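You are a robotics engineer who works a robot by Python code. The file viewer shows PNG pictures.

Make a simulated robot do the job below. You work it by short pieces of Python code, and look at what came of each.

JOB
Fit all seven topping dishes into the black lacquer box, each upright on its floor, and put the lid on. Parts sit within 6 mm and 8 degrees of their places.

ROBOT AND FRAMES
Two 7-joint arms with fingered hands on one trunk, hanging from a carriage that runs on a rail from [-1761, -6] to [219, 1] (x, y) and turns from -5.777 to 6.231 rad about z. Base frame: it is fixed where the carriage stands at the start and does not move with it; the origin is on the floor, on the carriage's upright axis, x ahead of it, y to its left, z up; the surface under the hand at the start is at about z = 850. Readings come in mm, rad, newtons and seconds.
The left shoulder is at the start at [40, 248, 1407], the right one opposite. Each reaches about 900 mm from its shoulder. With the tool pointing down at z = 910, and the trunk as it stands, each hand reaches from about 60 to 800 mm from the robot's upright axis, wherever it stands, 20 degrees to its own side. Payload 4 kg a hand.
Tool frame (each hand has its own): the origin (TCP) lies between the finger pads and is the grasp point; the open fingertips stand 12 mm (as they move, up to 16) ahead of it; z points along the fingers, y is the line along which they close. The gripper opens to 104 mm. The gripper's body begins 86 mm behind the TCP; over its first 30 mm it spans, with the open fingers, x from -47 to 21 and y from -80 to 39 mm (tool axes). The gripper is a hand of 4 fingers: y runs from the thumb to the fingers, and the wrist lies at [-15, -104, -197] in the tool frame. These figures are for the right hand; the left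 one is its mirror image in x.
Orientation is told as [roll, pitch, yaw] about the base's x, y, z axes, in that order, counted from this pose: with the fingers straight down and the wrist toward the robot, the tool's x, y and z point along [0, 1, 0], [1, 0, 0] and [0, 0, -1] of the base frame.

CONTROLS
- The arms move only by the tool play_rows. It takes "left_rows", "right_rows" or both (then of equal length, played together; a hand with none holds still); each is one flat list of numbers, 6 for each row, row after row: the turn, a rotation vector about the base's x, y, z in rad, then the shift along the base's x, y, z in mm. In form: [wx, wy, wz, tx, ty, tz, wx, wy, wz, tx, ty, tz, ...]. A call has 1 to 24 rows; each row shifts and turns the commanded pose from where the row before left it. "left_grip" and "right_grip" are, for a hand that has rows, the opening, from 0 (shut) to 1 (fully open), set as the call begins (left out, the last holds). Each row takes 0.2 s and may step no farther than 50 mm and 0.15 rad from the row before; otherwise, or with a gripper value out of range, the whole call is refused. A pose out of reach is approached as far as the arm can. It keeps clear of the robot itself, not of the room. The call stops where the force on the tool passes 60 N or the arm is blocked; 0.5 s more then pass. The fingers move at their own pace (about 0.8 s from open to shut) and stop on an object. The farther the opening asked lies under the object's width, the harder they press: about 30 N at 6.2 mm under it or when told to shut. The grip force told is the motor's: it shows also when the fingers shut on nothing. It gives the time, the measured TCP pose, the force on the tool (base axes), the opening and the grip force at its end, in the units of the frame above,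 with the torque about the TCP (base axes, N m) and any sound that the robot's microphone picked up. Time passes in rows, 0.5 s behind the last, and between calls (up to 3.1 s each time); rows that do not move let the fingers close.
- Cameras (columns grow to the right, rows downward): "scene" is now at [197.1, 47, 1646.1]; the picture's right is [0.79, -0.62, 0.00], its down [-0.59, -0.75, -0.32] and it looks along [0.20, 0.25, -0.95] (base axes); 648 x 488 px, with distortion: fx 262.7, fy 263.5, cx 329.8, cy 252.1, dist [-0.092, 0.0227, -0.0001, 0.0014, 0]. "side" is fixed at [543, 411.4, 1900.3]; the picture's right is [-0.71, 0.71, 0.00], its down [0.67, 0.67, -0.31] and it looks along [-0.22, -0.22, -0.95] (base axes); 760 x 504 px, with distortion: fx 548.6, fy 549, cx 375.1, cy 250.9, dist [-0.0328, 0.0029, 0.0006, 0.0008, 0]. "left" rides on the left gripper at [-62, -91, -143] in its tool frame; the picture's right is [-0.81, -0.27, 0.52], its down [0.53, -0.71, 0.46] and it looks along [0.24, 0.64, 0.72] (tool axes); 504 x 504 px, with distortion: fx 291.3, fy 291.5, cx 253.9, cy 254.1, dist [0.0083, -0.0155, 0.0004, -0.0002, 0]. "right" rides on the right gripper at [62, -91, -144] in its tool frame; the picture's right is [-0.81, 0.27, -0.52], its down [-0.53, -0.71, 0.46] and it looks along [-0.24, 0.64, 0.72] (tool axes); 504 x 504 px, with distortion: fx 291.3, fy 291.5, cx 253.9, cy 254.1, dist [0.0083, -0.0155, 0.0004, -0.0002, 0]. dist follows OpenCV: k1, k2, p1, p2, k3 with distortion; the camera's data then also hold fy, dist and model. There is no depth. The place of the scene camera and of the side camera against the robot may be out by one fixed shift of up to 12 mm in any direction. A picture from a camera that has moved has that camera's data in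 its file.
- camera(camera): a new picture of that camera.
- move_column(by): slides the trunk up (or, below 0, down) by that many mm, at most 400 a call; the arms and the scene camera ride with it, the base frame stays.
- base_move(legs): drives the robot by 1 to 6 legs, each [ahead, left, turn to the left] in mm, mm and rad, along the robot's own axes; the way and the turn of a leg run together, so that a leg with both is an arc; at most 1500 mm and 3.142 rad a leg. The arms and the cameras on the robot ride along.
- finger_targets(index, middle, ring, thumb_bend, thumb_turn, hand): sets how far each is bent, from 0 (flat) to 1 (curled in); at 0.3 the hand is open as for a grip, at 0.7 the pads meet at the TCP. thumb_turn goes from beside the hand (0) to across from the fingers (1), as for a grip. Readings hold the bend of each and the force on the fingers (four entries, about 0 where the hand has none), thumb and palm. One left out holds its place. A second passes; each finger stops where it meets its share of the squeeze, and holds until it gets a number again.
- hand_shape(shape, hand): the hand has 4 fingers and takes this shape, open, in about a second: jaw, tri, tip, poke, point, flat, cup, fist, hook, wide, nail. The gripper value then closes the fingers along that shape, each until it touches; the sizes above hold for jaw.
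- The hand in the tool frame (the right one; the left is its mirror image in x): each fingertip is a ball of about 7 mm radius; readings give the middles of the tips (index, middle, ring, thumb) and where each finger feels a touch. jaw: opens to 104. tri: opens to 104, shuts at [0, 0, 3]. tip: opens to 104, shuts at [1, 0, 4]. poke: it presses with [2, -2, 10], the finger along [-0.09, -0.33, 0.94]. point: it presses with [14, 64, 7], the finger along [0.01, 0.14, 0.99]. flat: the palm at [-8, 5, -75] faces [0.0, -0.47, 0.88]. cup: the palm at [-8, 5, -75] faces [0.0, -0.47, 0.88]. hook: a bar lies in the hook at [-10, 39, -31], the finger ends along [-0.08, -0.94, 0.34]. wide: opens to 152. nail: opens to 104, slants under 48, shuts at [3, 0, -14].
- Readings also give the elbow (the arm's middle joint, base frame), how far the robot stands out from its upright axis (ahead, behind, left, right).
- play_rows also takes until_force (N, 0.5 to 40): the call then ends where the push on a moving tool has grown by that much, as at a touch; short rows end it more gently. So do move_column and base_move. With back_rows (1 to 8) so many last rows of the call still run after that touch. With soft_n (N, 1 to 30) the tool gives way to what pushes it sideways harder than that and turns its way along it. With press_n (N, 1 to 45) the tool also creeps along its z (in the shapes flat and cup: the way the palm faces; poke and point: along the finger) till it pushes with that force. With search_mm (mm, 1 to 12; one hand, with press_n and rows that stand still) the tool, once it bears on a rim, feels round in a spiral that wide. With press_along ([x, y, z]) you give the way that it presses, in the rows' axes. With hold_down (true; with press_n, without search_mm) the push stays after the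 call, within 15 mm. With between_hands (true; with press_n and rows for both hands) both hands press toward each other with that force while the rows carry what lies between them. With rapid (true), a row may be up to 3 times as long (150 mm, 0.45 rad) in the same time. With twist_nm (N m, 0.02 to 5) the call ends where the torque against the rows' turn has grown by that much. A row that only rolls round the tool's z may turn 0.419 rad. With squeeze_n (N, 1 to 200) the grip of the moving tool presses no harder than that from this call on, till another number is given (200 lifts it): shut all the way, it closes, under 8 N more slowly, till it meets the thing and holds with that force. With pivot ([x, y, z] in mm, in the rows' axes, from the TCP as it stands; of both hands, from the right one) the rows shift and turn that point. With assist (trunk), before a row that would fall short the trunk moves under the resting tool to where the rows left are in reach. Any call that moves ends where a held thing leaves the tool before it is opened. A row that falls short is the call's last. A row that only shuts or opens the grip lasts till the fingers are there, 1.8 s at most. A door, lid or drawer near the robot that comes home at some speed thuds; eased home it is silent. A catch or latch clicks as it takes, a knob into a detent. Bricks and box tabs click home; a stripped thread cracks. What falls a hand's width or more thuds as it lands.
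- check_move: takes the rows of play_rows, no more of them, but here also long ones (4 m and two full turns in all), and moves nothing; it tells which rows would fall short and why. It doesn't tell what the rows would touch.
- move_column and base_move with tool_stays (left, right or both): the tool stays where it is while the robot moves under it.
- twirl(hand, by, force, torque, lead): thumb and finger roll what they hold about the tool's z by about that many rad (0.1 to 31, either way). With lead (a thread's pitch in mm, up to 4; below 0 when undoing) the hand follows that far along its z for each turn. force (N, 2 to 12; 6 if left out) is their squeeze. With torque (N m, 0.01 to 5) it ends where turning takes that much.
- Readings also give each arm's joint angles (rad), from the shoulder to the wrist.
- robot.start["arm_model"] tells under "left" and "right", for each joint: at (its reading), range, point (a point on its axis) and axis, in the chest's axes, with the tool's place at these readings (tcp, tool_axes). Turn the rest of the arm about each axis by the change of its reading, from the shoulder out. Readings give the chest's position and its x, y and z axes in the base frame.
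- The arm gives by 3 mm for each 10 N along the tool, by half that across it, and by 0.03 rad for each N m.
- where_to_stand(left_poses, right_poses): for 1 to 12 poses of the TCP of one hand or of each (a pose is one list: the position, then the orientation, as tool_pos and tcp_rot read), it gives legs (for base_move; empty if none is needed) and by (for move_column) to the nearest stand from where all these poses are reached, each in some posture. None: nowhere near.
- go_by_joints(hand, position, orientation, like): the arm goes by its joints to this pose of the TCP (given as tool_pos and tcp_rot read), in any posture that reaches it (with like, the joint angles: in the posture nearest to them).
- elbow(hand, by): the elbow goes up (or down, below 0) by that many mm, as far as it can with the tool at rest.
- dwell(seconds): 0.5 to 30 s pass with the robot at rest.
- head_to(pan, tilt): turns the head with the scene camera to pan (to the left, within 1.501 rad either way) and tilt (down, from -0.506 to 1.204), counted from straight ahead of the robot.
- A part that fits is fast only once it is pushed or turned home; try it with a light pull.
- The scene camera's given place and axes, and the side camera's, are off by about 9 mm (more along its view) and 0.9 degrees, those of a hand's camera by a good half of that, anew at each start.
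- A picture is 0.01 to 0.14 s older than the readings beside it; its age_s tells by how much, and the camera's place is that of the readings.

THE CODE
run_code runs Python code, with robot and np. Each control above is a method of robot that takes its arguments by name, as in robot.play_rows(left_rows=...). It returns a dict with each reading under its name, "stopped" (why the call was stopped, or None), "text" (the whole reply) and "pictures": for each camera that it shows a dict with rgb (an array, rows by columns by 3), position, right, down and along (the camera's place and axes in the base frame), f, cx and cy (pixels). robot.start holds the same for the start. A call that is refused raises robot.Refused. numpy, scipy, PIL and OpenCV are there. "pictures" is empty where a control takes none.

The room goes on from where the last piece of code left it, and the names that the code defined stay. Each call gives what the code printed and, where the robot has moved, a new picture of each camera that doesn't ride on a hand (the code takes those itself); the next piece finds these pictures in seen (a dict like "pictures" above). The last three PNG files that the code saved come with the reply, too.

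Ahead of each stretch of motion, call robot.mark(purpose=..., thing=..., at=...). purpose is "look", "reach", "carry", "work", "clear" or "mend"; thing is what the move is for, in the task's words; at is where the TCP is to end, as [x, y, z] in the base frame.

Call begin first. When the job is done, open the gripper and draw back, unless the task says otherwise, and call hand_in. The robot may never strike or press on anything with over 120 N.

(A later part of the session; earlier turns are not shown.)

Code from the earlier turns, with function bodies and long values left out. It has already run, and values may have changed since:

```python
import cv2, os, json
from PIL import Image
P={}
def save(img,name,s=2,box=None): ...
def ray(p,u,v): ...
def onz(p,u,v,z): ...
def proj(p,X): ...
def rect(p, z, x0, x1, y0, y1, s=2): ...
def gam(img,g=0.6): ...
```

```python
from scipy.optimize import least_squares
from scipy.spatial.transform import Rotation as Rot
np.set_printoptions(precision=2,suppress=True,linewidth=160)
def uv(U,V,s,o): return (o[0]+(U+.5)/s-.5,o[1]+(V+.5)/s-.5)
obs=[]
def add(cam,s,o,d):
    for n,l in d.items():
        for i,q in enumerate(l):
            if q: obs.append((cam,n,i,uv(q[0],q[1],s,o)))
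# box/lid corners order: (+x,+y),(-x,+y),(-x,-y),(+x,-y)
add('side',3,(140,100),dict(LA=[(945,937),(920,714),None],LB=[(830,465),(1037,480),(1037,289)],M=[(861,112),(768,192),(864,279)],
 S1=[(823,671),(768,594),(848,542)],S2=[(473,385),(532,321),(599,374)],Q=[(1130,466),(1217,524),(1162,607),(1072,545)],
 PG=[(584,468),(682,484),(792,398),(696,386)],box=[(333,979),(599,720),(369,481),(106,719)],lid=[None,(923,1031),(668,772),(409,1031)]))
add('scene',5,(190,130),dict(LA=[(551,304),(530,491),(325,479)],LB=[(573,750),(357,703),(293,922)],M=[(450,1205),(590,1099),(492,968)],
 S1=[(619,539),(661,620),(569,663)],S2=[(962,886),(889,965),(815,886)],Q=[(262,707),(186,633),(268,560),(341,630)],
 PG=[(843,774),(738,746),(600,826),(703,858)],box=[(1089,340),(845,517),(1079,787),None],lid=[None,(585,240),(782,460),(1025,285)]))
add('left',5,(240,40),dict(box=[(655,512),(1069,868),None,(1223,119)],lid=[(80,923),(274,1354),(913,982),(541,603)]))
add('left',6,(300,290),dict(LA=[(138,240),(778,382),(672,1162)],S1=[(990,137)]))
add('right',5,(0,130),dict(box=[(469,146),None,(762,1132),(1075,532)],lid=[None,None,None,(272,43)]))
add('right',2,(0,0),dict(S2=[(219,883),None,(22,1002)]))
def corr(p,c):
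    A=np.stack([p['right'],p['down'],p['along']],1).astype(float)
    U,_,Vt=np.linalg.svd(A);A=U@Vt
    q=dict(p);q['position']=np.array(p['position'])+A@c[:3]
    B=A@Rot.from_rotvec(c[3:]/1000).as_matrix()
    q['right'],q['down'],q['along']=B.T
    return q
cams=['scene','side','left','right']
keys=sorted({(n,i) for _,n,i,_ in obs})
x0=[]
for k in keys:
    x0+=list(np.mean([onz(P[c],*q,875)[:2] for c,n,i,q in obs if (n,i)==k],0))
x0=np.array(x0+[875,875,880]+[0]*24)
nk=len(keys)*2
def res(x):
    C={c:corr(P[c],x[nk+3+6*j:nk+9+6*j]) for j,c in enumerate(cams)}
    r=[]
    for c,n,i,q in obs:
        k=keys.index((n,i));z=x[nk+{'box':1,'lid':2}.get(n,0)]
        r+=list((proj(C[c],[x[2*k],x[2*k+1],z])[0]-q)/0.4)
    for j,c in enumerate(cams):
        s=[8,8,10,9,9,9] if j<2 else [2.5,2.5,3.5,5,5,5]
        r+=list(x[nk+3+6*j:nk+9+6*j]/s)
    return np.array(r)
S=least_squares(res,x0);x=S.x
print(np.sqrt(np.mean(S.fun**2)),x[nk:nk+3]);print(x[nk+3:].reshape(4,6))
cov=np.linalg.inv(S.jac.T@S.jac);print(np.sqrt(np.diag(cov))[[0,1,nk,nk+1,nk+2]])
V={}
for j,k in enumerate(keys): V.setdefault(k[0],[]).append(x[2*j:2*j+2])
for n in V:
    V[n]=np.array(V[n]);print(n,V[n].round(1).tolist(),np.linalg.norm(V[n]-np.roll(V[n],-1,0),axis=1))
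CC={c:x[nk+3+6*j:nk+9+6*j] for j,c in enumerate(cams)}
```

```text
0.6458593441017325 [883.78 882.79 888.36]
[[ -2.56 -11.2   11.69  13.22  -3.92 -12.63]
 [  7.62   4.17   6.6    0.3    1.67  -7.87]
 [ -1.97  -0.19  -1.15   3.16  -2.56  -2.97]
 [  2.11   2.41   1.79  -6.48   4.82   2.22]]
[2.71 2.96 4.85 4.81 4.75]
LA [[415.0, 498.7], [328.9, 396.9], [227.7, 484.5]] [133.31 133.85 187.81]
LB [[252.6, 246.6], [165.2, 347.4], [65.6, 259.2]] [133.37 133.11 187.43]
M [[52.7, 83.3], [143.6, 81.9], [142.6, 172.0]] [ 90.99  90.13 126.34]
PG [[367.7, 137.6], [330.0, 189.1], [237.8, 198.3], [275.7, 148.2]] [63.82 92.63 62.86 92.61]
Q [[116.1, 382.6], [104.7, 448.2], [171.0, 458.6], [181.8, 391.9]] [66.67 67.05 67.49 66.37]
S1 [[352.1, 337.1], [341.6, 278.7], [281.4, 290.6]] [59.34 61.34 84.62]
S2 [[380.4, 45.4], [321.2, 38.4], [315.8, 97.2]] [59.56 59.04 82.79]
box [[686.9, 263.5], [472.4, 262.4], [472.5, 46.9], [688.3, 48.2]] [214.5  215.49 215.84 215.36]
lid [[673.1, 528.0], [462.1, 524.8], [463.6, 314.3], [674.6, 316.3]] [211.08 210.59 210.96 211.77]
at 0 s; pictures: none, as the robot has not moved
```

```python
from scipy.ndimage import map_coordinates
def rays_cam(p,UV):
    K=np.array([[p['f'],0,p['cx']],[0,p['fy'],p['cy']],[0,0,1]])
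    xy=cv2.undistortPointsIter(np.array(UV,float).reshape(-1,1,2),K,np.array(p['dist']),None,None,(3,50,1e-10))[:,0]
    return np.c_[xy,np.ones(len(xy))]
def chan(p,kind):
    im=p['rgb'].astype(float)
    if kind=='gold': return (im[...,0]+im[...,1])/2
    return im.mean(2)
def ridge(p,A,B,wmm,kind,search=1.5,margin=7,mask=None,thr=8):
    # centre of a bright line of width wmm between 3D points A,B: mid of rising and falling edge
    L=np.linalg.norm(B-A);I=chan(p,kind);H,W=I.shape
    ab=proj(p,[A,B]);npx=np.linalg.norm(ab[1]-ab[0])
    if ((A-p['position'])@p['along']<20) or ((B-p['position'])@p['along']<20): return np.zeros((0,2)),[]
    n=int(np.clip(npx/2.5,4,40));out=[];ws=[]
    t3=(B-A)/L;n3=np.cross([0,0,1],t3)
    for t in np.linspace(margin/L,1-margin/L,n):
        X=A+(B-A)*t
        Xc=X-p['position']
        if Xc@p['along']<0.6*np.linalg.norm(Xc): continue
        q=proj(p,[X,X+t3,X+n3*wmm/2]);tt=q[1]-q[0];tt/=np.linalg.norm(tt);nn=np.array([-tt[1],tt[0]])
        hw=abs((q[2]-q[0])@nn);c=q[0]
        if not(3+hw<c[0]<W-4-hw and 3+hw<c[1]<H-4-hw): continue
        if mask is not None and mask[int(c[1]),int(c[0])]: continue
        hw2=max(hw,0.9)
        s=np.arange(-hw2-search-2,hw2+search+2.01,0.1)
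        pr=np.mean([map_coordinates(I,[c[1]+s*nn[1]+k*tt[1],c[0]+s*nn[0]+k*tt[0]],order=3,prefilter=False,mode='nearest') for k in(-1,0,1)],0)
        g=np.gradient(pr,s)
        sc=np.minimum(np.interp(s-hw2,s,g),-np.interp(s+hw2,s,g));sc[np.abs(s)>search]=-99
        j=np.argmax(sc)
        if sc[j]<thr or abs(s[j])>search-0.11: continue
        m1=np.abs(s-(s[j]-hw2))<max(0.9,hw*.4);m2=np.abs(s-(s[j]+hw2))<max(0.9,hw*.4)
        e1=s[m1][np.argmax(g[m1])];e2=s[m2][np.argmin(g[m2])]
        out.append(c+nn*(e1+e2)/2);ws.append((e2-e1)/hw*wmm/2)
    return np.array(out).reshape(-1,2),ws
# shapes (rim centre lines), local frame; triangles: origin hyp middle, +x to the apex
G=dict(L=95.,M=64.5,S=43.,Q=33.5,Pa=47.,Ph=23.,box=107.7,lid=105.5,zd=883.5,zb=883.,zl=888.3)
kind=dict(LA='L',LB='L',M='M',S1='S',S2='S',Q='Q',PG='P',box='box',lid='lid')
def shape(n,G):
    k=kind[n]
    if k in 'LMS': a=G[k];return np.array([[0,a],[0,-a],[a,0]])
    if k=='P': a=G['Pa'];h=G['Ph'];return np.array([[-a+h,-h],[a+h,-h],[a-h,h],[-a-h,h]])
    a=G[k];return np.array([[a,a],[-a,a],[-a,-a],[a,-a]])
def R2(t): return np.array([[np.cos(t),-np.sin(t)],[np.sin(t),np.cos(t)]])
def poly(n,pose,G):
    z=G[{'box':'zb','lid':'zl'}.get(n,'zd')]
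    q=shape(n,G)@R2(np.radians(pose[2])).T+pose[:2];return np.c_[q,np.full(len(q),z)]
pose={}
for n in V:
    v=V[n]
    if len(v)==3: m=(v[0]+v[2])/2;d=v[1]-m
    else:
        m=v.mean(0);d={'PG':v[1]-v[2]+v[0]-v[3],'Q':v[3]-v[0]+v[2]-v[1]}.get(n,v[0]-v[1]+v[3]-v[2])
    pose[n]=np.array([m[0],m[1],np.degrees(np.arctan2(d[1],d[0]))])
views=[dict(cam=c,p=P[c],objs={n:n for n in pose},mask=None) for c in cams]
def mk(shape_,polys):
    m=np.zeros(shape_[:2],np.uint8)
    for q in polys: cv2.fillPoly(m,[np.array(q,np.int32)],1)
    return m
views[0]['mask']=mk(P['scene']['rgb'].shape,[[(405,255),(440,235),(490,240),(490,488),(400,488)]])
views[1]['mask']=mk(P['side']['rgb'].shape,[[(465,375),(500,325),(560,280),(680,280),(510,420)]])
def detect(v,search=1.5):
    p=corr(v['p'],CC[v['cam']]);v['L']=[]
    for key,n in v['objs'].items():
        Q=poly(n,pose[key],G)
        for i in range(len(Q)):
            UV,ws=ridge(p,Q[i],Q[(i+1)%len(Q)],{'box':7,'lid':3.5}.get(n,3.),'gold' if n in('box','lid') else 'w',search,mask=v['mask'])
            if len(UV)>=3: v['L'].append((key,n,i,UV,rays_cam(p,UV),np.median(ws)))
GK=list(G)
PRI={'scene':[8,8,10,9,9,9],'side':[8,8,10,9,9,9],'left':[2.5,2.5,3.5,5,5,5],'right':[2.5,2.5,3.5,5,5,5]}
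def lineres(v,p,pose,G):
    A=np.stack([p['right'],p['down'],p['along']],1);r=[]
    for key,n,i,UV,rc,w in v['L']:
        Q=poly(n,pose[key],G)-p['position']
        N=np.cross(Q[i],Q[(i+1)%len(Q)])@A
        r.append(rc@N/np.hypot(N[0],N[1])*p['f'])
    return r
def bundle(views,verbose=True):
    global CC,G
    ks=sorted({l[0] for v in views for l in v['L']})
    x0=np.r_[np.concatenate([pose[k] for k in ks]),[G[k] for k in GK],np.concatenate([CC[c] for c in cams])]
    def un(x):
        n=3*len(ks);m=n+len(GK)
        return {k:x[3*j:3*j+3] for j,k in enumerate(ks)},dict(zip(GK,x[n:m])),{c:x[m+6*j:m+6*j+6] for j,c in enumerate(cams)}
    def f(x):
        po,g,cc=un(x);r=[]
        for v in views:
            for e in lineres(v,corr(v['p'],cc[v['cam']]),po,g):
                e=np.sign(e)*np.sqrt(2*0.09*(np.sqrt(1+e*e/0.09)-1))
                r.append(e/np.sqrt(len(e))/v.get('sig',0.15))
        for c in cams: r.append(cc[c]/PRI[c])
        r.append((x-x0)[:3*len(ks)]*0.01)
        return np.concatenate(r)
    S=least_squares(f,x0,method='lm');po,g,cc=un(S.x)
    pose.update(po);G.update(g);CC.update(cc)
    if verbose:
        sd=un(np.sqrt(np.diag(np.linalg.inv(S.jac.T@S.jac))))
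        print({k:round(v,2) for k,v in G.items()},'sd z',round(sd[1]['zd'],2))
        for k in ks: print(k,pose[k],sd[0][k])
        for c in cams: print(c,CC[c],sd[2][c])
        print([(v['cam'],round(float(np.median(np.abs(np.concatenate(lineres(v,corr(v['p'],CC[v['cam']]),pose,G))))),2)) for v in views if v['L']])
for it in range(2):
    for v in views: detect(v,2.0 if it==0 else 1.2)
    bundle(views,it==1)
for v in views[2:]: print([(l[0],l[2],len(l[3]),round(l[5],1)) for l in v['L']])
```

```text
{'L': np.float64(98.8), 'M': np.float64(68.59), 'S': np.float64(46.89), 'Q': np.float64(34.6), 'Pa': np.float64(48.87), 'Ph': np.float64(23.73), 'box': np.float64(108.28), 'lid': np.float64(105.7), 'zd': np.float64(882.54), 'zb': np.float64(884.24), 'zl': np.float64(888.86)} sd z 4.58
LA [321.5  494.1  -85.64] [2.21 2.68 0.21]
LB [158.99 250.34  86.1 ] [2.36 1.96 0.26]
M [ 96.49 128.99 -45.28] [2.68 2.38 0.33]
PG [302.86 168.68  -7.15] [2.11 2.09 0.4 ]
Q [143.39 420.56   9.02] [2.48 2.33 0.45]
S1 [315.66 315.61 -56.56] [2.1  1.9  0.39]
S2 [ 349.01   73.39 -128.31] [2.21 2.56 0.3 ]
box [579.26 155.93   0.09] [3.33 2.26 0.19]
lid [567.65 420.85   0.33] [3.26 2.37 0.19]
scene [ -6.33 -11.    16.68  12.51   1.13 -14.9 ] [2.62 2.86 3.72 2.6  2.38 2.93]
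side [12.    3.7   9.58 -0.82 -1.62 -6.73] [3.34 3.44 5.64 2.84 2.88 2.97]
left [-2.14  0.34 -0.72  3.93 -1.28 -2.34] [2.01 2.11 2.32 2.23 2.18 2.43]
right [ 3.54  2.    2.17 -7.96  0.93  2.36] [2.04 1.97 2.59 3.06 2.88 2.73]
[('scene', 0.06), ('side', 0.05), ('left', 0.05), ('right', 0.05)]
[('LA', 0, 40, np.float64(3.2)), ('LA', 1, 40, np.float64(2.6)), ('LA', 2, 40, np.float64(3.3)), ('S1', 0, 16, np.float64(3.0)), ('S1', 2, 17, np.float64(2.8)), ('box', 0, 40, np.float64(5.9)), ('box', 1, 11, np.float64(6.0)), ('box', 2, 5, np.float64(6.5)), ('box', 3, 40, np.float64(7.8)), ('lid', 0, 37, np.float64(4.4)), ('lid', 1, 40, np.float64(4.0)), ('lid', 2, 40, np.float64(3.5)), ('lid', 3, 40, np.float64(6.4))]
[('S2', 0, 40, np.float64(2.7)), ('S2', 2, 30, np.float64(2.4)), ('box', 0, 31, np.float64(5.2)), ('box', 1, 33, np.float64(5.3)), ('box', 2, 40, np.float64(5.2)), ('box', 3, 35, np.float64(6.2)), ('lid', 2, 17, np.float64(2.9)), ('lid', 3, 13, np.float64(3.8))]
at 0 s; pictures: none, as the robot has not moved
```

```python
C={c:corr(P[c],CC[c]) for c in cams}
def tri(l):
    A=np.zeros((3,3));b=np.zeros(3)
    for p,q in l:
        d=ray(p,*q);M=np.eye(3)-np.outer(d,d);A+=M;b+=M@p['position']
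    X=np.linalg.solve(A,b);return X,[np.linalg.norm(proj(p,X)[0]-q).round(2) for p,q in l]
def zat(p,q,xy):
    d=ray(p,*q);o=p['position'];t=(np.array(xy)-o[:2])@d[:2]/(d[:2]@d[:2]);X=o+t*d;return X
print('table corner near right',tri([(C['side'],uv(816,48,3,(140,100))),(C['scene'],uv(488,1337,5,(190,130)))]))
print('table corner far right',tri([(C['side'],uv(56,721,3,(140,100))),(C['right'],uv(1141,558,5,(0,130)))]))
print('knob top',tri([(C['side'],uv(665,1031,3,(140,100))),(C['left'],uv(393,907,5,(240,40))),(C['scene'],uv(806,238,5,(190,130)))]))
X=onz(C['left'],*uv(989,988,5,(240,40)),G['zl']);print('lid corner',X,zat(C['left'],uv(992,1046,5,(240,40)),X[:2]))
X=onz(C['right'],*uv(345,55,5,(0,130)),G['zl']);print('lid corner',X,zat(C['right'],uv(341,130,5,(0,130)),X[:2]))
X=onz(C['right'],*uv(1062,534,5,(0,130)),G['zb']);print('box inner corner',X,zat(C['right'],uv(1035,565,5,(0,130)),X[:2]))
X=onz(C['right'],*uv(471,160,5,(0,130)),G['zb']);print('box inner corner',X,zat(C['right'],uv(470,200,5,(0,130)),X[:2]))
X=onz(C['left'],*uv(768,392,6,(300,290)),G['zd']);print('LA inner corner',X,zat(C['left'],uv(755,422,6,(300,290)),X[:2]))
for q in [(3,260),(200,730),(410,1240)]: print('table left edge',onz(C['left'],*uv(*q,6,(300,290)),858))
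print('wall foot',onz(C['right'],*uv(600,185,5,(0,130)),0),onz(C['scene'],*uv(1150,285,5,(190,130)),0), onz(C['scene'],*uv(1215,225,5,(190,130)),0))
save(gam(P['side']['rgb'],0.8),'a.png',9,(285,190,440,335))
save(gam(P['side']['rgb'],0.8),'b.png',9,(385,125,555,310))
save(gam(P['right']['rgb'],0.8),'c.png',9,(0,400,130,504))
```

```text
table corner near right (array([ 26.21,  16.79, 855.68]), [np.float64(0.18), np.float64(0.14)])
table corner far right (array([714.63,  19.2 , 858.56]), [np.float64(0.22), np.float64(0.22)])
knob top (array([566.86, 420.38, 913.95]), [np.float64(0.04), np.float64(0.05), np.float64(0.05)])
lid corner [449.58 301.27 888.86] [450.09 302.16 856.  ]
lid corner [684.78 302.24 888.86] [685.02 301.86 857.52]
box inner corner [682.77  51.82 884.24] [682.81  52.13 862.09]
box inner corner [680.89 260.02 884.24] [681.59 258.63 866.81]
LA inner corner [328.33 399.27 882.54] [329.14 403.69 858.79]
table left edge [438.32 538.93 858.  ]
table left edge [320.65 539.34 858.  ]
table left edge [228.96 540.24 858.  ]
wall foot [1476.2  532.9    0. ] [1385.02  508.55    0.  ] [1540.63  524.94    0.  ]
at 0 s; pictures: a.png, b.png, c.png
```

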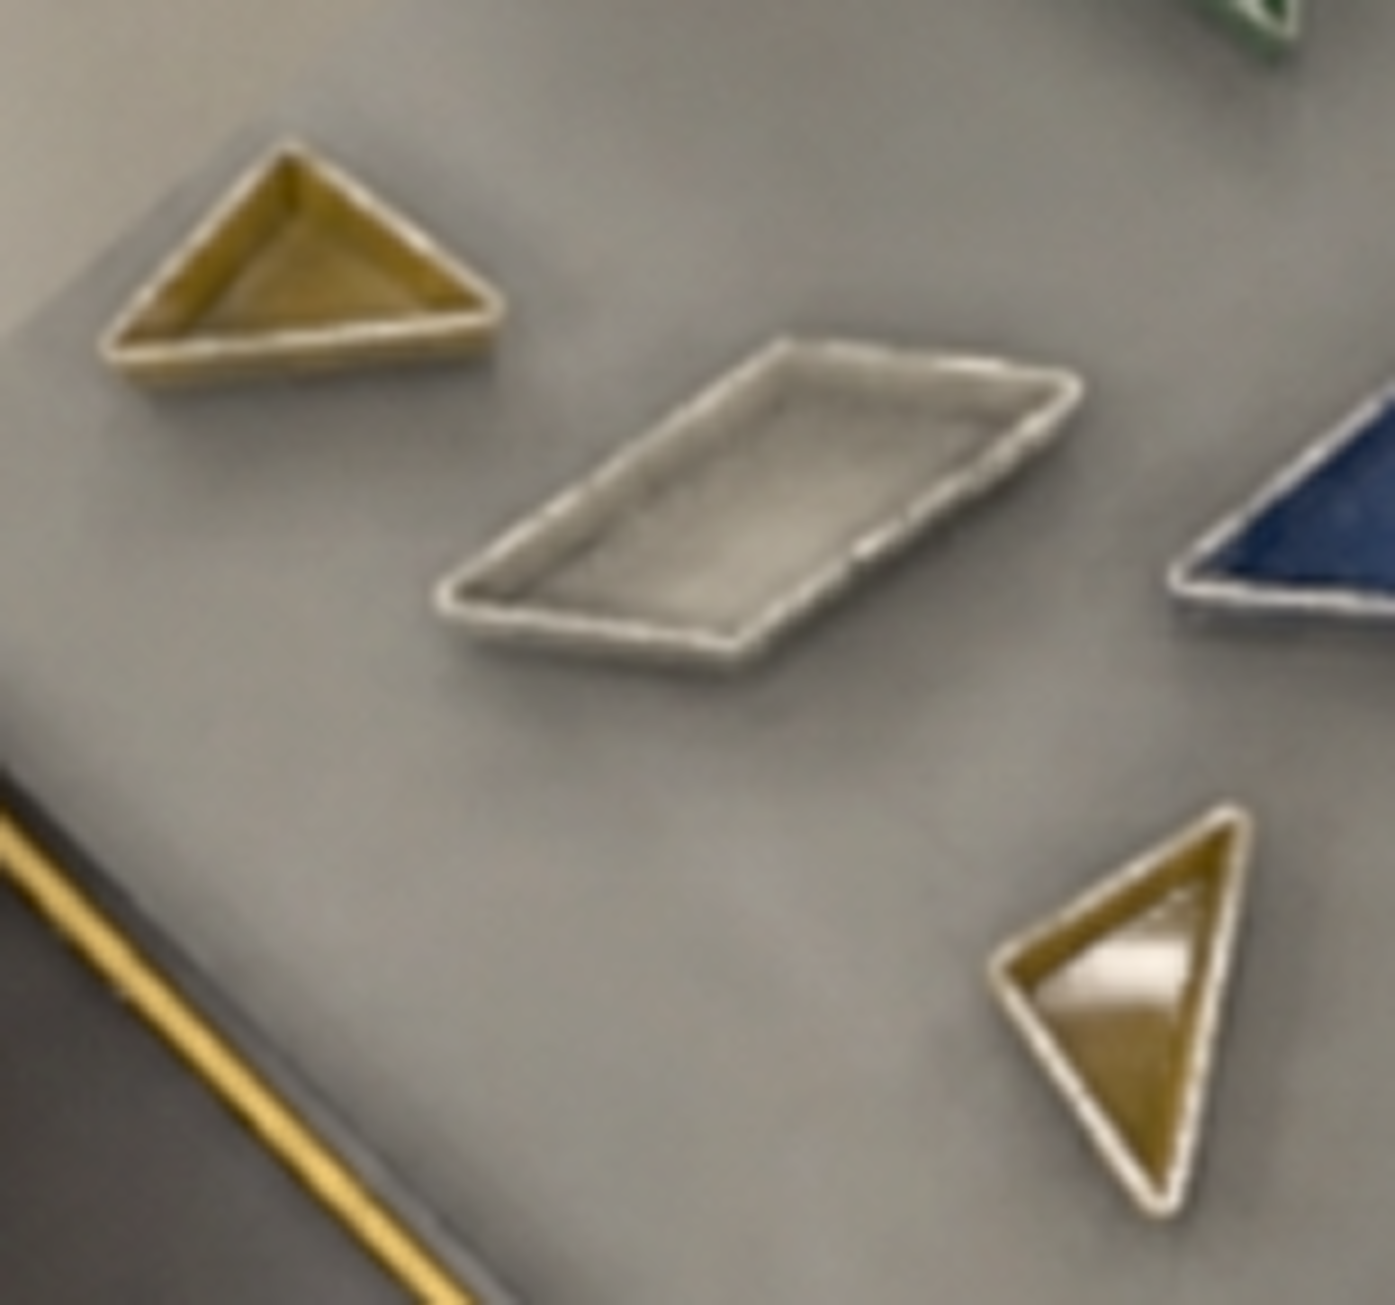

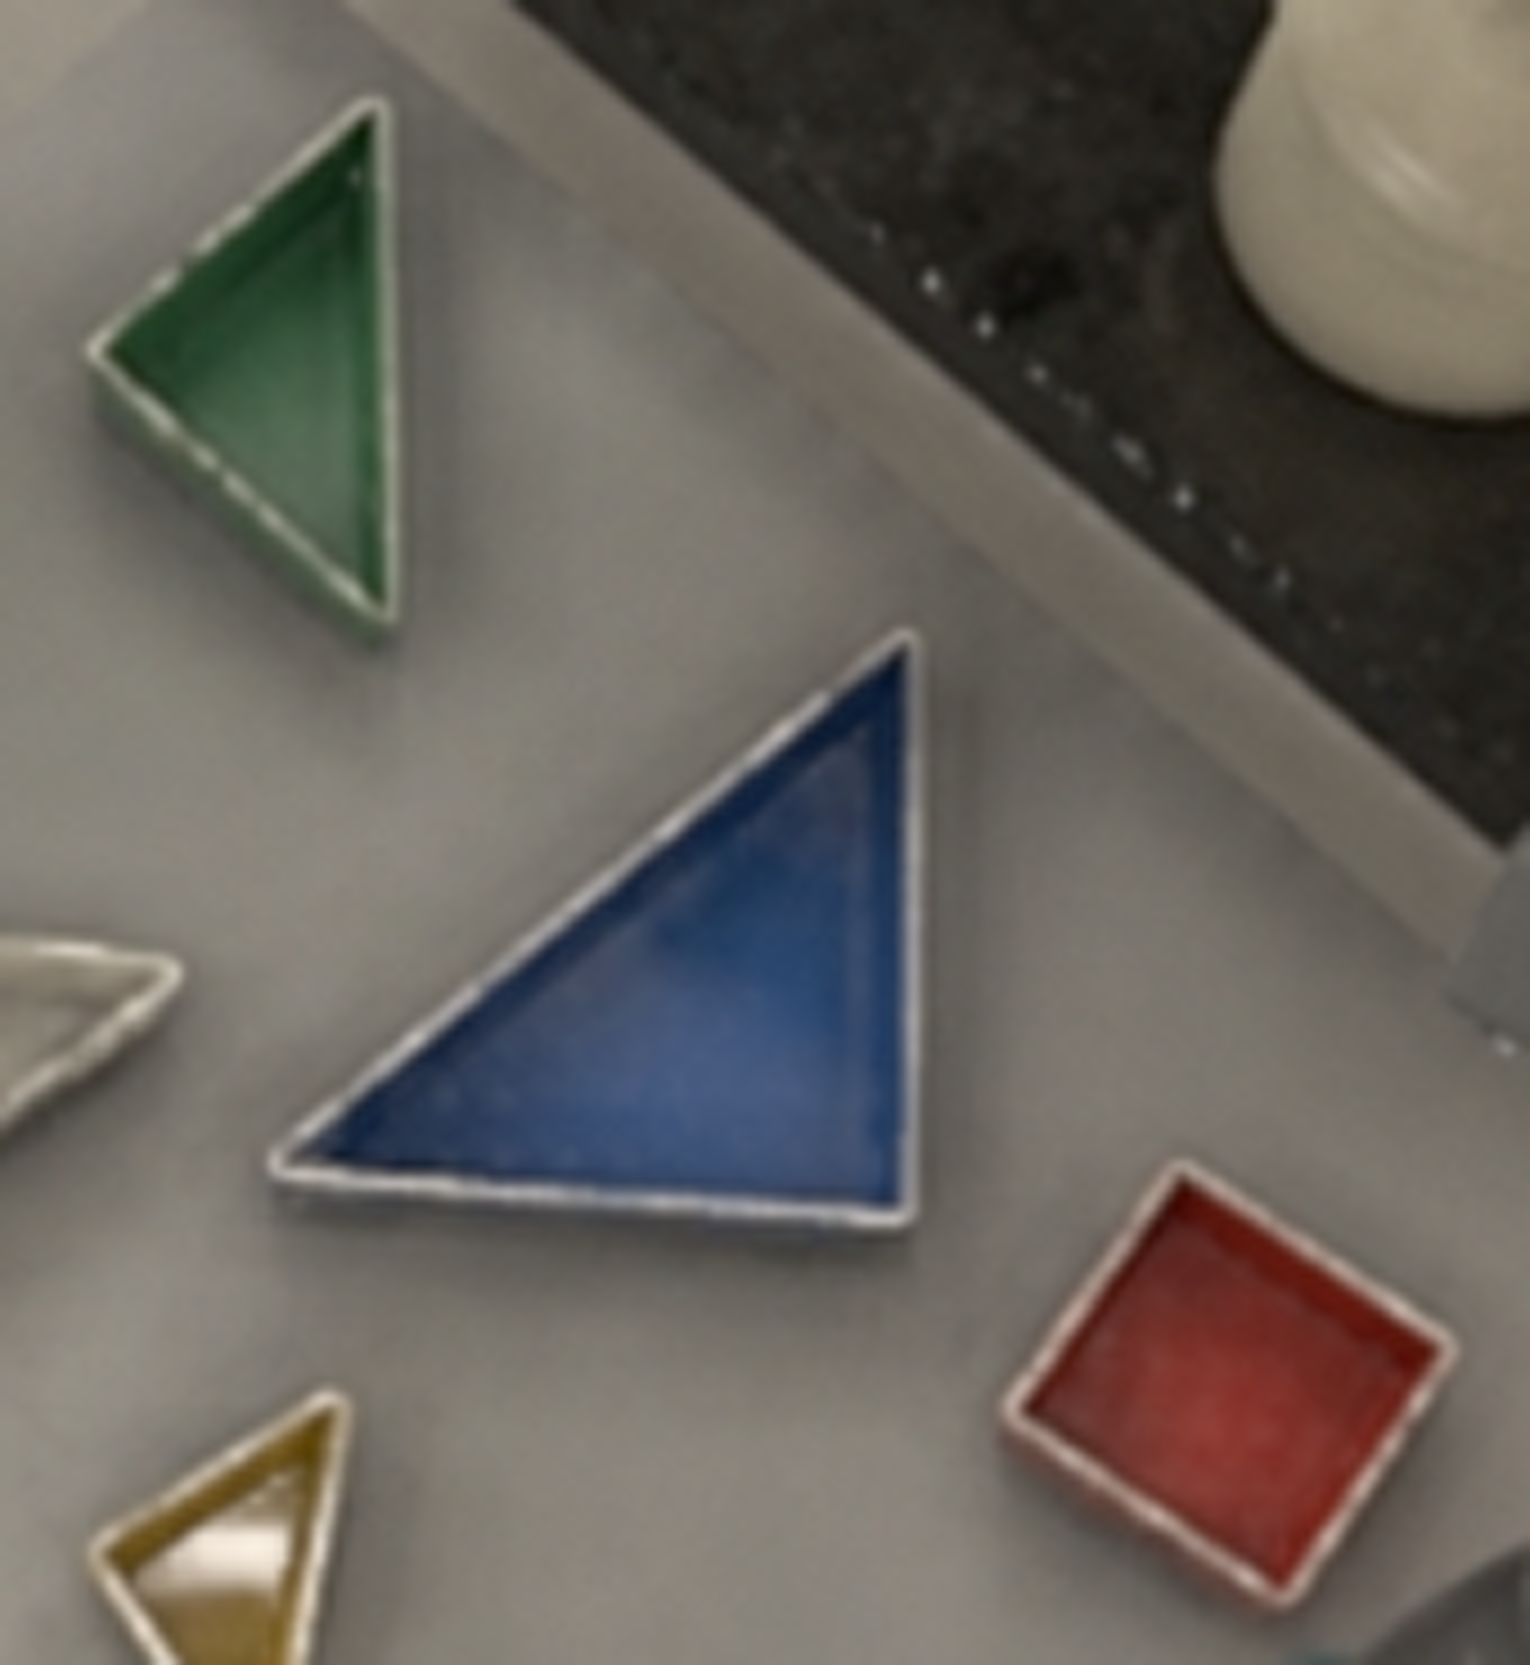

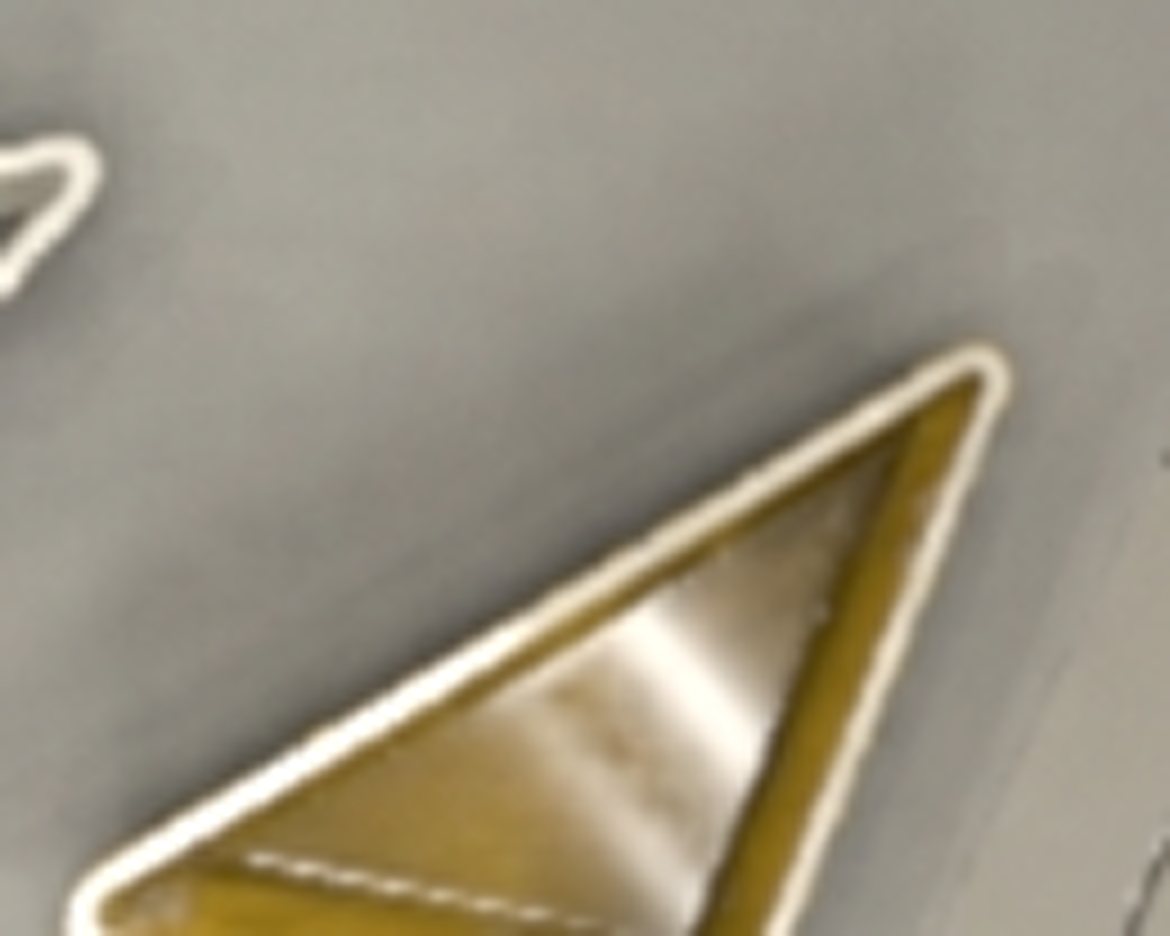

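```python
AM=robot.start['arm_model']
R0=np.array([[0,1,0],[1,0,0],[0,0,-1.]]).T
def Rz(d): return Rot.from_euler('z',d,degrees=True).as_matrix()
def rpy2R(r): return Rot.from_euler('xyz',r).as_matrix()@R0
def R2rpy(R): return Rot.from_matrix(R@R0.T).as_euler('xyz')
def rv(w):
    t=np.linalg.norm(w)
    if t<1e-12: return np.eye(3)
    k=w/t;K=np.array([[0,-k[2],k[1]],[k[2],0,-k[0]],[-k[1],k[0],0]]);return np.eye(3)+np.sin(t)*K+(1-np.cos(t))*K@K
def fk(q,h='right'):
    m=AM[h];R=np.eye(3);t=np.zeros(3);pts=[];ax=[]
    for i in range(7):
        a=np.array(m['axis'][i]);a=a/np.linalg.norm(a);p=np.array(m['point'][i])
        pts.append(R@p+t);ax.append(R@a)
        Ri=rv(a*(q[i]-m['at'][i]));t=R@(p-Ri@p)+t;R=R@Ri
    return R@np.array(m['tcp'])+t,R@np.array(m['tool_axes']).T,np.array(pts),np.array(ax)
def ik(p,R,q0,h='right',qn=None,it=60,W=np.array([1,1,1,.3,.6,1,.6])):
    rg=np.array(AM[h]['range']);q=np.array(q0,float);mid=rg.mean(1);half=(rg[:,1]-rg[:,0])/2
    if qn is None: qn=np.array(AM[h]['at'])*0+[0.4,0.5,0,1.4,0,0,0]
    for k in range(it):
        P_,R_,pts,ax=fk(q,h)
        e=np.r_[(p-P_)/300,Rot.from_matrix(R@R_.T).as_rotvec()]
        J=np.r_[np.cross(ax,P_-pts).T/300,ax.T]
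        Ji=J.T@np.linalg.inv(J@J.T+1e-3*np.eye(6))
        u=(q-mid)/half
        g=-0.25*W*(q-qn)/half-1.0*u**7
        dq=Ji@e+((np.eye(7)-np.linalg.pinv(J)@J)@g*0.5 if k<it-8 else 0)
        dq*=min(1,0.3/np.abs(dq).max());q=np.clip(q+dq,rg[:,0],rg[:,1])
    P_,R_,pts,ax=fk(q,h)
    return q,np.linalg.norm(p-P_)+300*np.linalg.norm(Rot.from_matrix(R@R_.T).as_rotvec()),pts,np.min(np.minimum(q-rg[:,0],rg[:,1]-q))
def scan(xy,cx,beta,cz=1407,z=875):
    out={}
    for seq in (range(90,241,30),range(90,-91,-30)):
        q=np.array(AM['right']['at'])
        for psi in seq:
            Rc=Rz(beta);p=Rc.T@(np.array([*xy,z])-[cx,0,cz]);R=Rc.T@Rz(psi)@R0
            q,e,pts,mg=ik(p,R,q,it=40);out[psi]=(mg if e<3 else -1,q[5])
    return ' '.join('%d:%.1f/%.1f'%(k,*out[k]) for k in sorted(out))
for cx,beta in [(0,50),(50,60)]:
    print(cx,beta)
    for n,xy in dict(LA=(290,440),Q=(170,430),LB=(190,300),M=(100,125),S1=(320,310),S2=(340,60),box=(579,156),boxfar=(660,220),lid=(567,420)).items(): print(' ',n,scan(xy,cx,beta))
def tp(x,y,psi,z=875): return [x,y,z,0,0,float(np.radians(psi))]
r=robot.where_to_stand(right_poses=[tp(290,440,49),tp(170,430,99),tp(190,300,41),tp(100,125,135),tp(320,310,123),tp(340,60,97),tp(530,110,135),tp(630,250,90),tp(567,420,60,905)])
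print(r['text'])
```

```text
0 50
  LA -90:-1.0/-1.8 -60:-1.0/-1.7 -30:-1.0/-1.5 0:0.1/-1.5 30:0.3/-1.3 60:0.4/-1.0 90:0.5/-0.9 120:0.5/-0.9 150:0.4/-1.2 180:-1.0/-1.4 210:-1.0/-1.7 240:-1.0/-1.8
  Q -90:-1.0/-1.9 -60:-1.0/-1.9 -30:-1.0/-1.8 0:-1.0/-1.6 30:0.1/-1.4 60:0.3/-1.1 90:0.4/-0.9 120:0.4/-0.9 150:0.4/-1.1 180:0.1/-1.3 210:-1.0/-1.5 240:-1.0/-1.7
  LB -90:-1.0/-2.0 -60:-1.0/-2.0 -30:0.0/-1.9 0:0.2/-1.7 30:0.3/-1.4 60:0.5/-1.1 90:0.7/-1.0 120:0.8/-0.9 150:0.7/-1.1 180:0.6/-1.3 210:0.5/-1.5 240:0.3/-1.7
  M -90:-1.0/-2.0 -60:0.0/-2.0 -30:0.1/-1.8 0:0.3/-1.6 30:0.5/-1.3 60:0.4/-1.1 90:0.4/-0.9 120:0.4/-0.8 150:0.4/-0.9 180:0.6/-1.2 210:0.6/-1.4 240:0.5/-1.5
  S1 -90:-1.0/-2.0 -60:0.0/-2.0 -30:0.1/-1.8 0:0.3/-1.6 30:0.4/-1.3 60:0.6/-1.1 90:0.8/-0.9 120:0.9/-0.9 150:0.8/-1.2 180:0.6/-1.4 210:0.4/-1.6 240:0.3/-1.7
  S2 -90:0.0/-2.0 -60:0.2/-1.8 -30:0.3/-1.6 0:0.4/-1.3 30:0.3/-1.0 60:0.3/-0.8 90:0.3/-0.5 120:0.4/-0.5 150:0.6/-0.9 180:0.7/-1.3 210:0.5/-1.5 240:0.4/-1.6
  box -90:0.2/-1.8 -60:0.3/-1.7 -30:0.4/-1.5 0:0.5/-1.2 30:0.8/-1.0 60:0.9/-0.8 90:1.0/-0.8 120:0.8/-1.2 150:0.6/-1.5 180:0.4/-1.7 210:0.3/-1.7 240:-1.0/-1.7
  boxfar -90:-1.0/-1.6 -60:0.4/-1.6 -30:0.5/-1.4 0:0.6/-1.2 30:0.7/-0.9 60:0.9/-0.8 90:1.0/-0.9 120:0.6/-1.3 150:-1.0/-1.5 180:-1.0/-1.7 210:-1.0/-1.7 240:-1.0/-1.7
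  lid -90:-1.0/-1.8 -60:-1.0/-1.7 -30:-1.0/-1.4 0:0.3/-1.1 30:0.4/-0.9 60:0.5/-0.8 90:0.5/-0.8 120:-1.0/-1.0 150:-1.0/-1.3 180:-1.0/-1.5 210:-1.0/-1.7 240:-1.0/-1.7
50 60
  LA -90:-1.0/-1.7 -60:-1.0/-1.7 -30:0.0/-1.8 0:0.2/-1.7 30:0.3/-1.4 60:0.4/-1.1 90:0.6/-0.9 120:0.6/-0.9 150:0.6/-1.1 180:0.4/-1.4 210:-1.0/-1.6 240:-1.0/-1.8
  Q -90:-1.0/-1.9 -60:-1.0/-1.8 -30:-1.0/-1.8 0:0.0/-1.7 30:0.2/-1.5 60:0.3/-1.2 90:0.4/-1.0 120:0.5/-0.9 150:0.5/-1.0 180:0.4/-1.3 210:0.1/-1.5 240:-1.0/-1.7
  LB -90:-1.0/-2.0 -60:-1.0/-2.0 -30:0.0/-2.0 0:0.1/-1.7 30:0.3/-1.5 60:0.5/-1.2 90:0.6/-1.0 120:0.7/-0.9 150:0.8/-1.0 180:0.8/-1.2 210:0.6/-1.4 240:0.4/-1.6
  M -90:-1.0/-2.0 -60:-1.0/-2.0 -30:0.1/-1.8 0:0.2/-1.7 30:0.5/-1.5 60:0.5/-1.2 90:0.4/-1.0 120:0.4/-0.9 150:0.4/-0.9 180:0.5/-1.1 210:0.6/-1.3 240:0.5/-1.5
  S1 -90:-1.0/-2.0 -60:-1.0/-2.0 -30:0.1/-1.9 0:0.3/-1.6 30:0.4/-1.3 60:0.6/-1.1 90:0.6/-0.9 120:0.7/-0.9 150:0.9/-1.1 180:0.7/-1.3 210:0.5/-1.5 240:0.3/-1.7
  S2 -90:0.0/-2.0 -60:0.1/-1.8 -30:0.3/-1.6 0:0.3/-1.4 30:0.3/-1.3 60:0.2/-1.0 90:0.3/-0.6 120:0.3/-0.3 150:0.4/-0.5 180:0.5/-1.0 210:0.5/-1.4 240:0.5/-1.5
  box -90:0.1/-1.9 -60:0.2/-1.8 -30:0.4/-1.6 0:0.5/-1.3 30:0.6/-1.0 60:0.6/-0.7 90:0.7/-0.4 120:0.9/-0.9 150:0.7/-1.3 180:0.5/-1.5 210:0.4/-1.6 240:0.3/-1.7
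  boxfar -90:0.3/-1.7 -60:0.3/-1.7 -30:0.4/-1.5 0:0.5/-1.3 30:0.8/-1.0 60:0.9/-0.8 90:1.1/-0.8 120:0.9/-1.2 150:0.5/-1.5 180:0.3/-1.7 210:0.1/-1.7 240:-1.0/-1.7
  lid -90:-1.0/-1.7 -60:-1.0/-1.5 -30:0.3/-1.5 0:0.4/-1.3 30:0.5/-1.1 60:0.7/-0.9 90:0.8/-0.8 120:0.7/-1.1 150:-1.0/-1.4 180:-1.0/-1.6 210:-1.0/-1.8 240:-1.0/-1.9
legs: [[0.0, 0.0, 1.047]]
by: -100.0
at 0 s; pictures: scene, side
```

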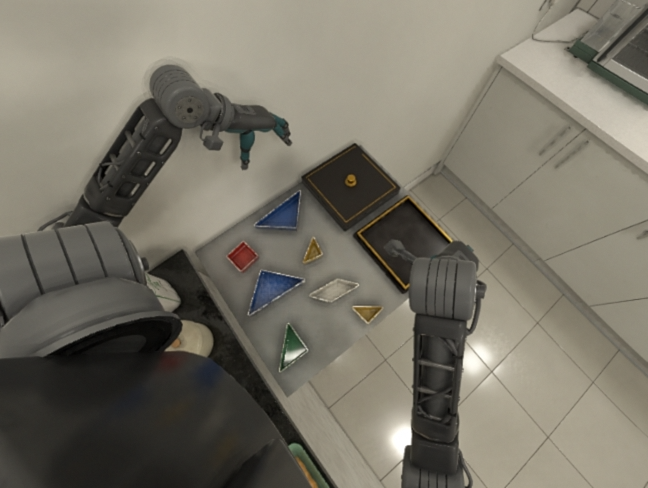

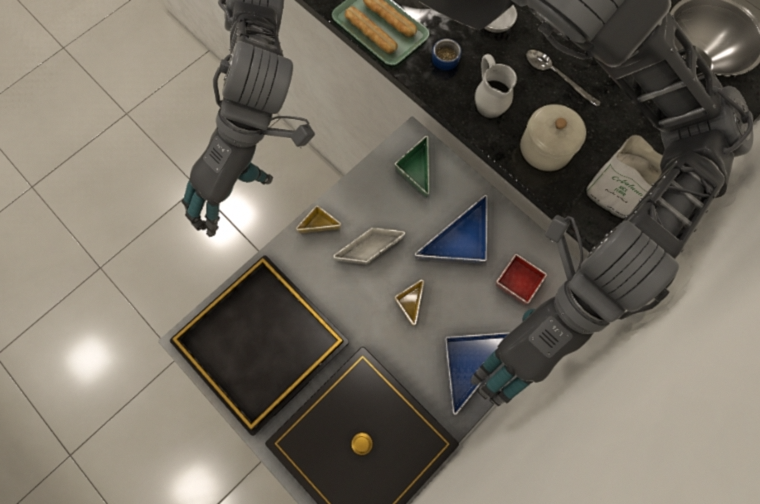

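```python
def plane(p,a,b):
    n=np.cross(ray(p,*a),ray(p,*b));return n/np.linalg.norm(n),p['position']
n1,o1=plane(C['side'],uv(515,0,9,(385,125)),uv(1505,850,9,(385,125)))
n2,o2=plane(C['scene'],uv(0,665,5,(190,130)),uv(470,1400,5,(190,130)))
for y in (50,250,450):
    print('counter edge',np.linalg.solve(np.array([n1,n2,[0,1,0]]),[n1@o1,n2@o2,y]))
for z in (900,950,1000,1050): print(z,'jar knob',onz(C['side'],562,123,z),'bag',onz(C['side'],640,140,z),onz(C['side'],612,213,z),'jug',onz(C['side'],499,78,z))
save(gam(P['side']['rgb'],0.7),'a.png',3,(330,0,760,280))
save(gam(P['scene']['rgb'],0.6),'b.png',4,(80,220,360,488))
def mv(p0,Ra,p1,Rb): return list(Rot.from_matrix(Rb@Ra.T).as_rotvec())+list(np.array(p1,float)-p0)
pl=np.array(robot.start['left_tool_pos']);pr=np.array(robot.start['right_tool_pos'])
for tgt,R in [((380,250,1110),R0),((370,230,1120),Rz(-15)@R0),((400,240,1150),Rot.from_euler('y',-25,degrees=True).as_matrix()@R0),((380,240,1160),Rz(-25)@Rot.from_euler('y',-35,degrees=True).as_matrix()@R0)]:
    q,e,pts,mg=ik(np.array(tgt)-[0,0,1407],R,AM['left']['at'],'left',qn=np.array(AM['left']['at']))
    print(tgt,q,round(e,1),'elbow',pts[3]+[0,0,1407],'wrist',pts[5]+[0,0,1407])
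    print(robot.check_move(left_rows=mv(pl,R0,tgt,R))['text'])
```

```text
counter edge [  4.4   50.   872.76]
counter edge [  0.27 250.   865.57]
counter edge [ -3.87 450.   858.38]
900 jar knob [-162.09  263.71  900.  ] bag [-246.83  401.4   900.  ] [-76.32 459.88 900.  ] jug [-151.07  100.16  900.  ]
950 jar knob [-126.89  271.61  950.  ] bag [-207.35  402.36  950.  ] [-45.45 457.88 950.  ] jug [-116.43  116.33  950.  ]
1000 jar knob [ -91.69  279.52 1000.  ] bag [-167.87  403.31 1000.  ] [ -14.59  455.88 1000.  ] jug [ -81.78  132.5  1000.  ]
1050 jar knob [ -56.49  287.43 1050.  ] bag [-128.39  404.26 1050.  ] [  16.28  453.88 1050.  ] jug [ -47.14  148.66 1050.  ]
(380, 250, 1110) [-0.2   0.75 -0.09  2.51  0.39 -1.54  0.65] 28.2 elbow [  22.86  467.54 1166.47] wrist [ 284.49  270.5  1297.96]
left hand would fall short: row 1 (row 1: joint 4 at its end (1 is at the shoulder); short by 132.0 mm and 0.0 rad; the last pose is in reach with the trunk moved by 50.0 mm; with assist the robot looks for a place from which the rows are in reach)
left fingertips at the last pose, as now bent (base frame): [[437.0, 244.0, 1107.0], [438.0, 261.0, 1106.0], [439.0, 278.0, 1110.0], [320.0, 250.0, 1108.0]]
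(370, 230, 1120) [-0.21  0.8  -0.05  2.51  0.58 -1.46  0.45] 41.4 elbow [  23.38  479.15 1177.54] wrist [ 286.12  280.52 1304.33]
left hand would fall short: row 1 (row 1: joint 4 at its end (1 is at the shoulder); short by 145.0 mm and 0.157 rad; the last pose is in reach with the trunk moved by 50.0 mm; with assist the robot looks for a place from which the rows are in reach)
left fingertips at the last pose, as now bent (base frame): [[424.0, 209.0, 1117.0], [429.0, 225.0, 1116.0], [434.0, 241.0, 1120.0], [312.0, 245.0, 1118.0]]
(400, 240, 1150) [-0.51  0.41 -0.    2.51 -0.02 -1.09  0.42] 139.2 elbow [ -79.58  378.66 1133.28] wrist [ 241.91  270.93 1231.27]
left hand would fall short: row 1 (row 1: joint 4 at its end (1 is at the shoulder); short by 174.0 mm and 0.314 rad; the last pose is in reach with the trunk moved by 100.0 mm; with assist the robot looks for a place from which the rows are in reach)
left fingertips at the last pose, as now bent (base frame): [[453.0, 234.0, 1171.0], [454.0, 251.0, 1171.0], [454.0, 268.0, 1175.0], [347.0, 240.0, 1123.0]]
(380, 240, 1160) [-0.65  0.22  0.36  2.51  0.97 -0.85 -0.51] 81.0 elbow [-127.48  330.82 1139.87] wrist [ 213.16  352.   1229.74]
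left hand would fall short: row 1 (row 1: joint 4 at its end (1 is at the shoulder); short by 155.0 mm and 0.471 rad; the last pose is in reach with the trunk moved by 50.0 mm; with assist the robot looks for a place from which the rows are in reach)
left fingertips at the last pose, as now bent (base frame): [[421.0, 214.0, 1190.0], [430.0, 228.0, 1190.0], [436.0, 244.0, 1194.0], [336.0, 260.0, 1124.0]]
at 0 s; pictures: scene, side, a.png, b.png
```

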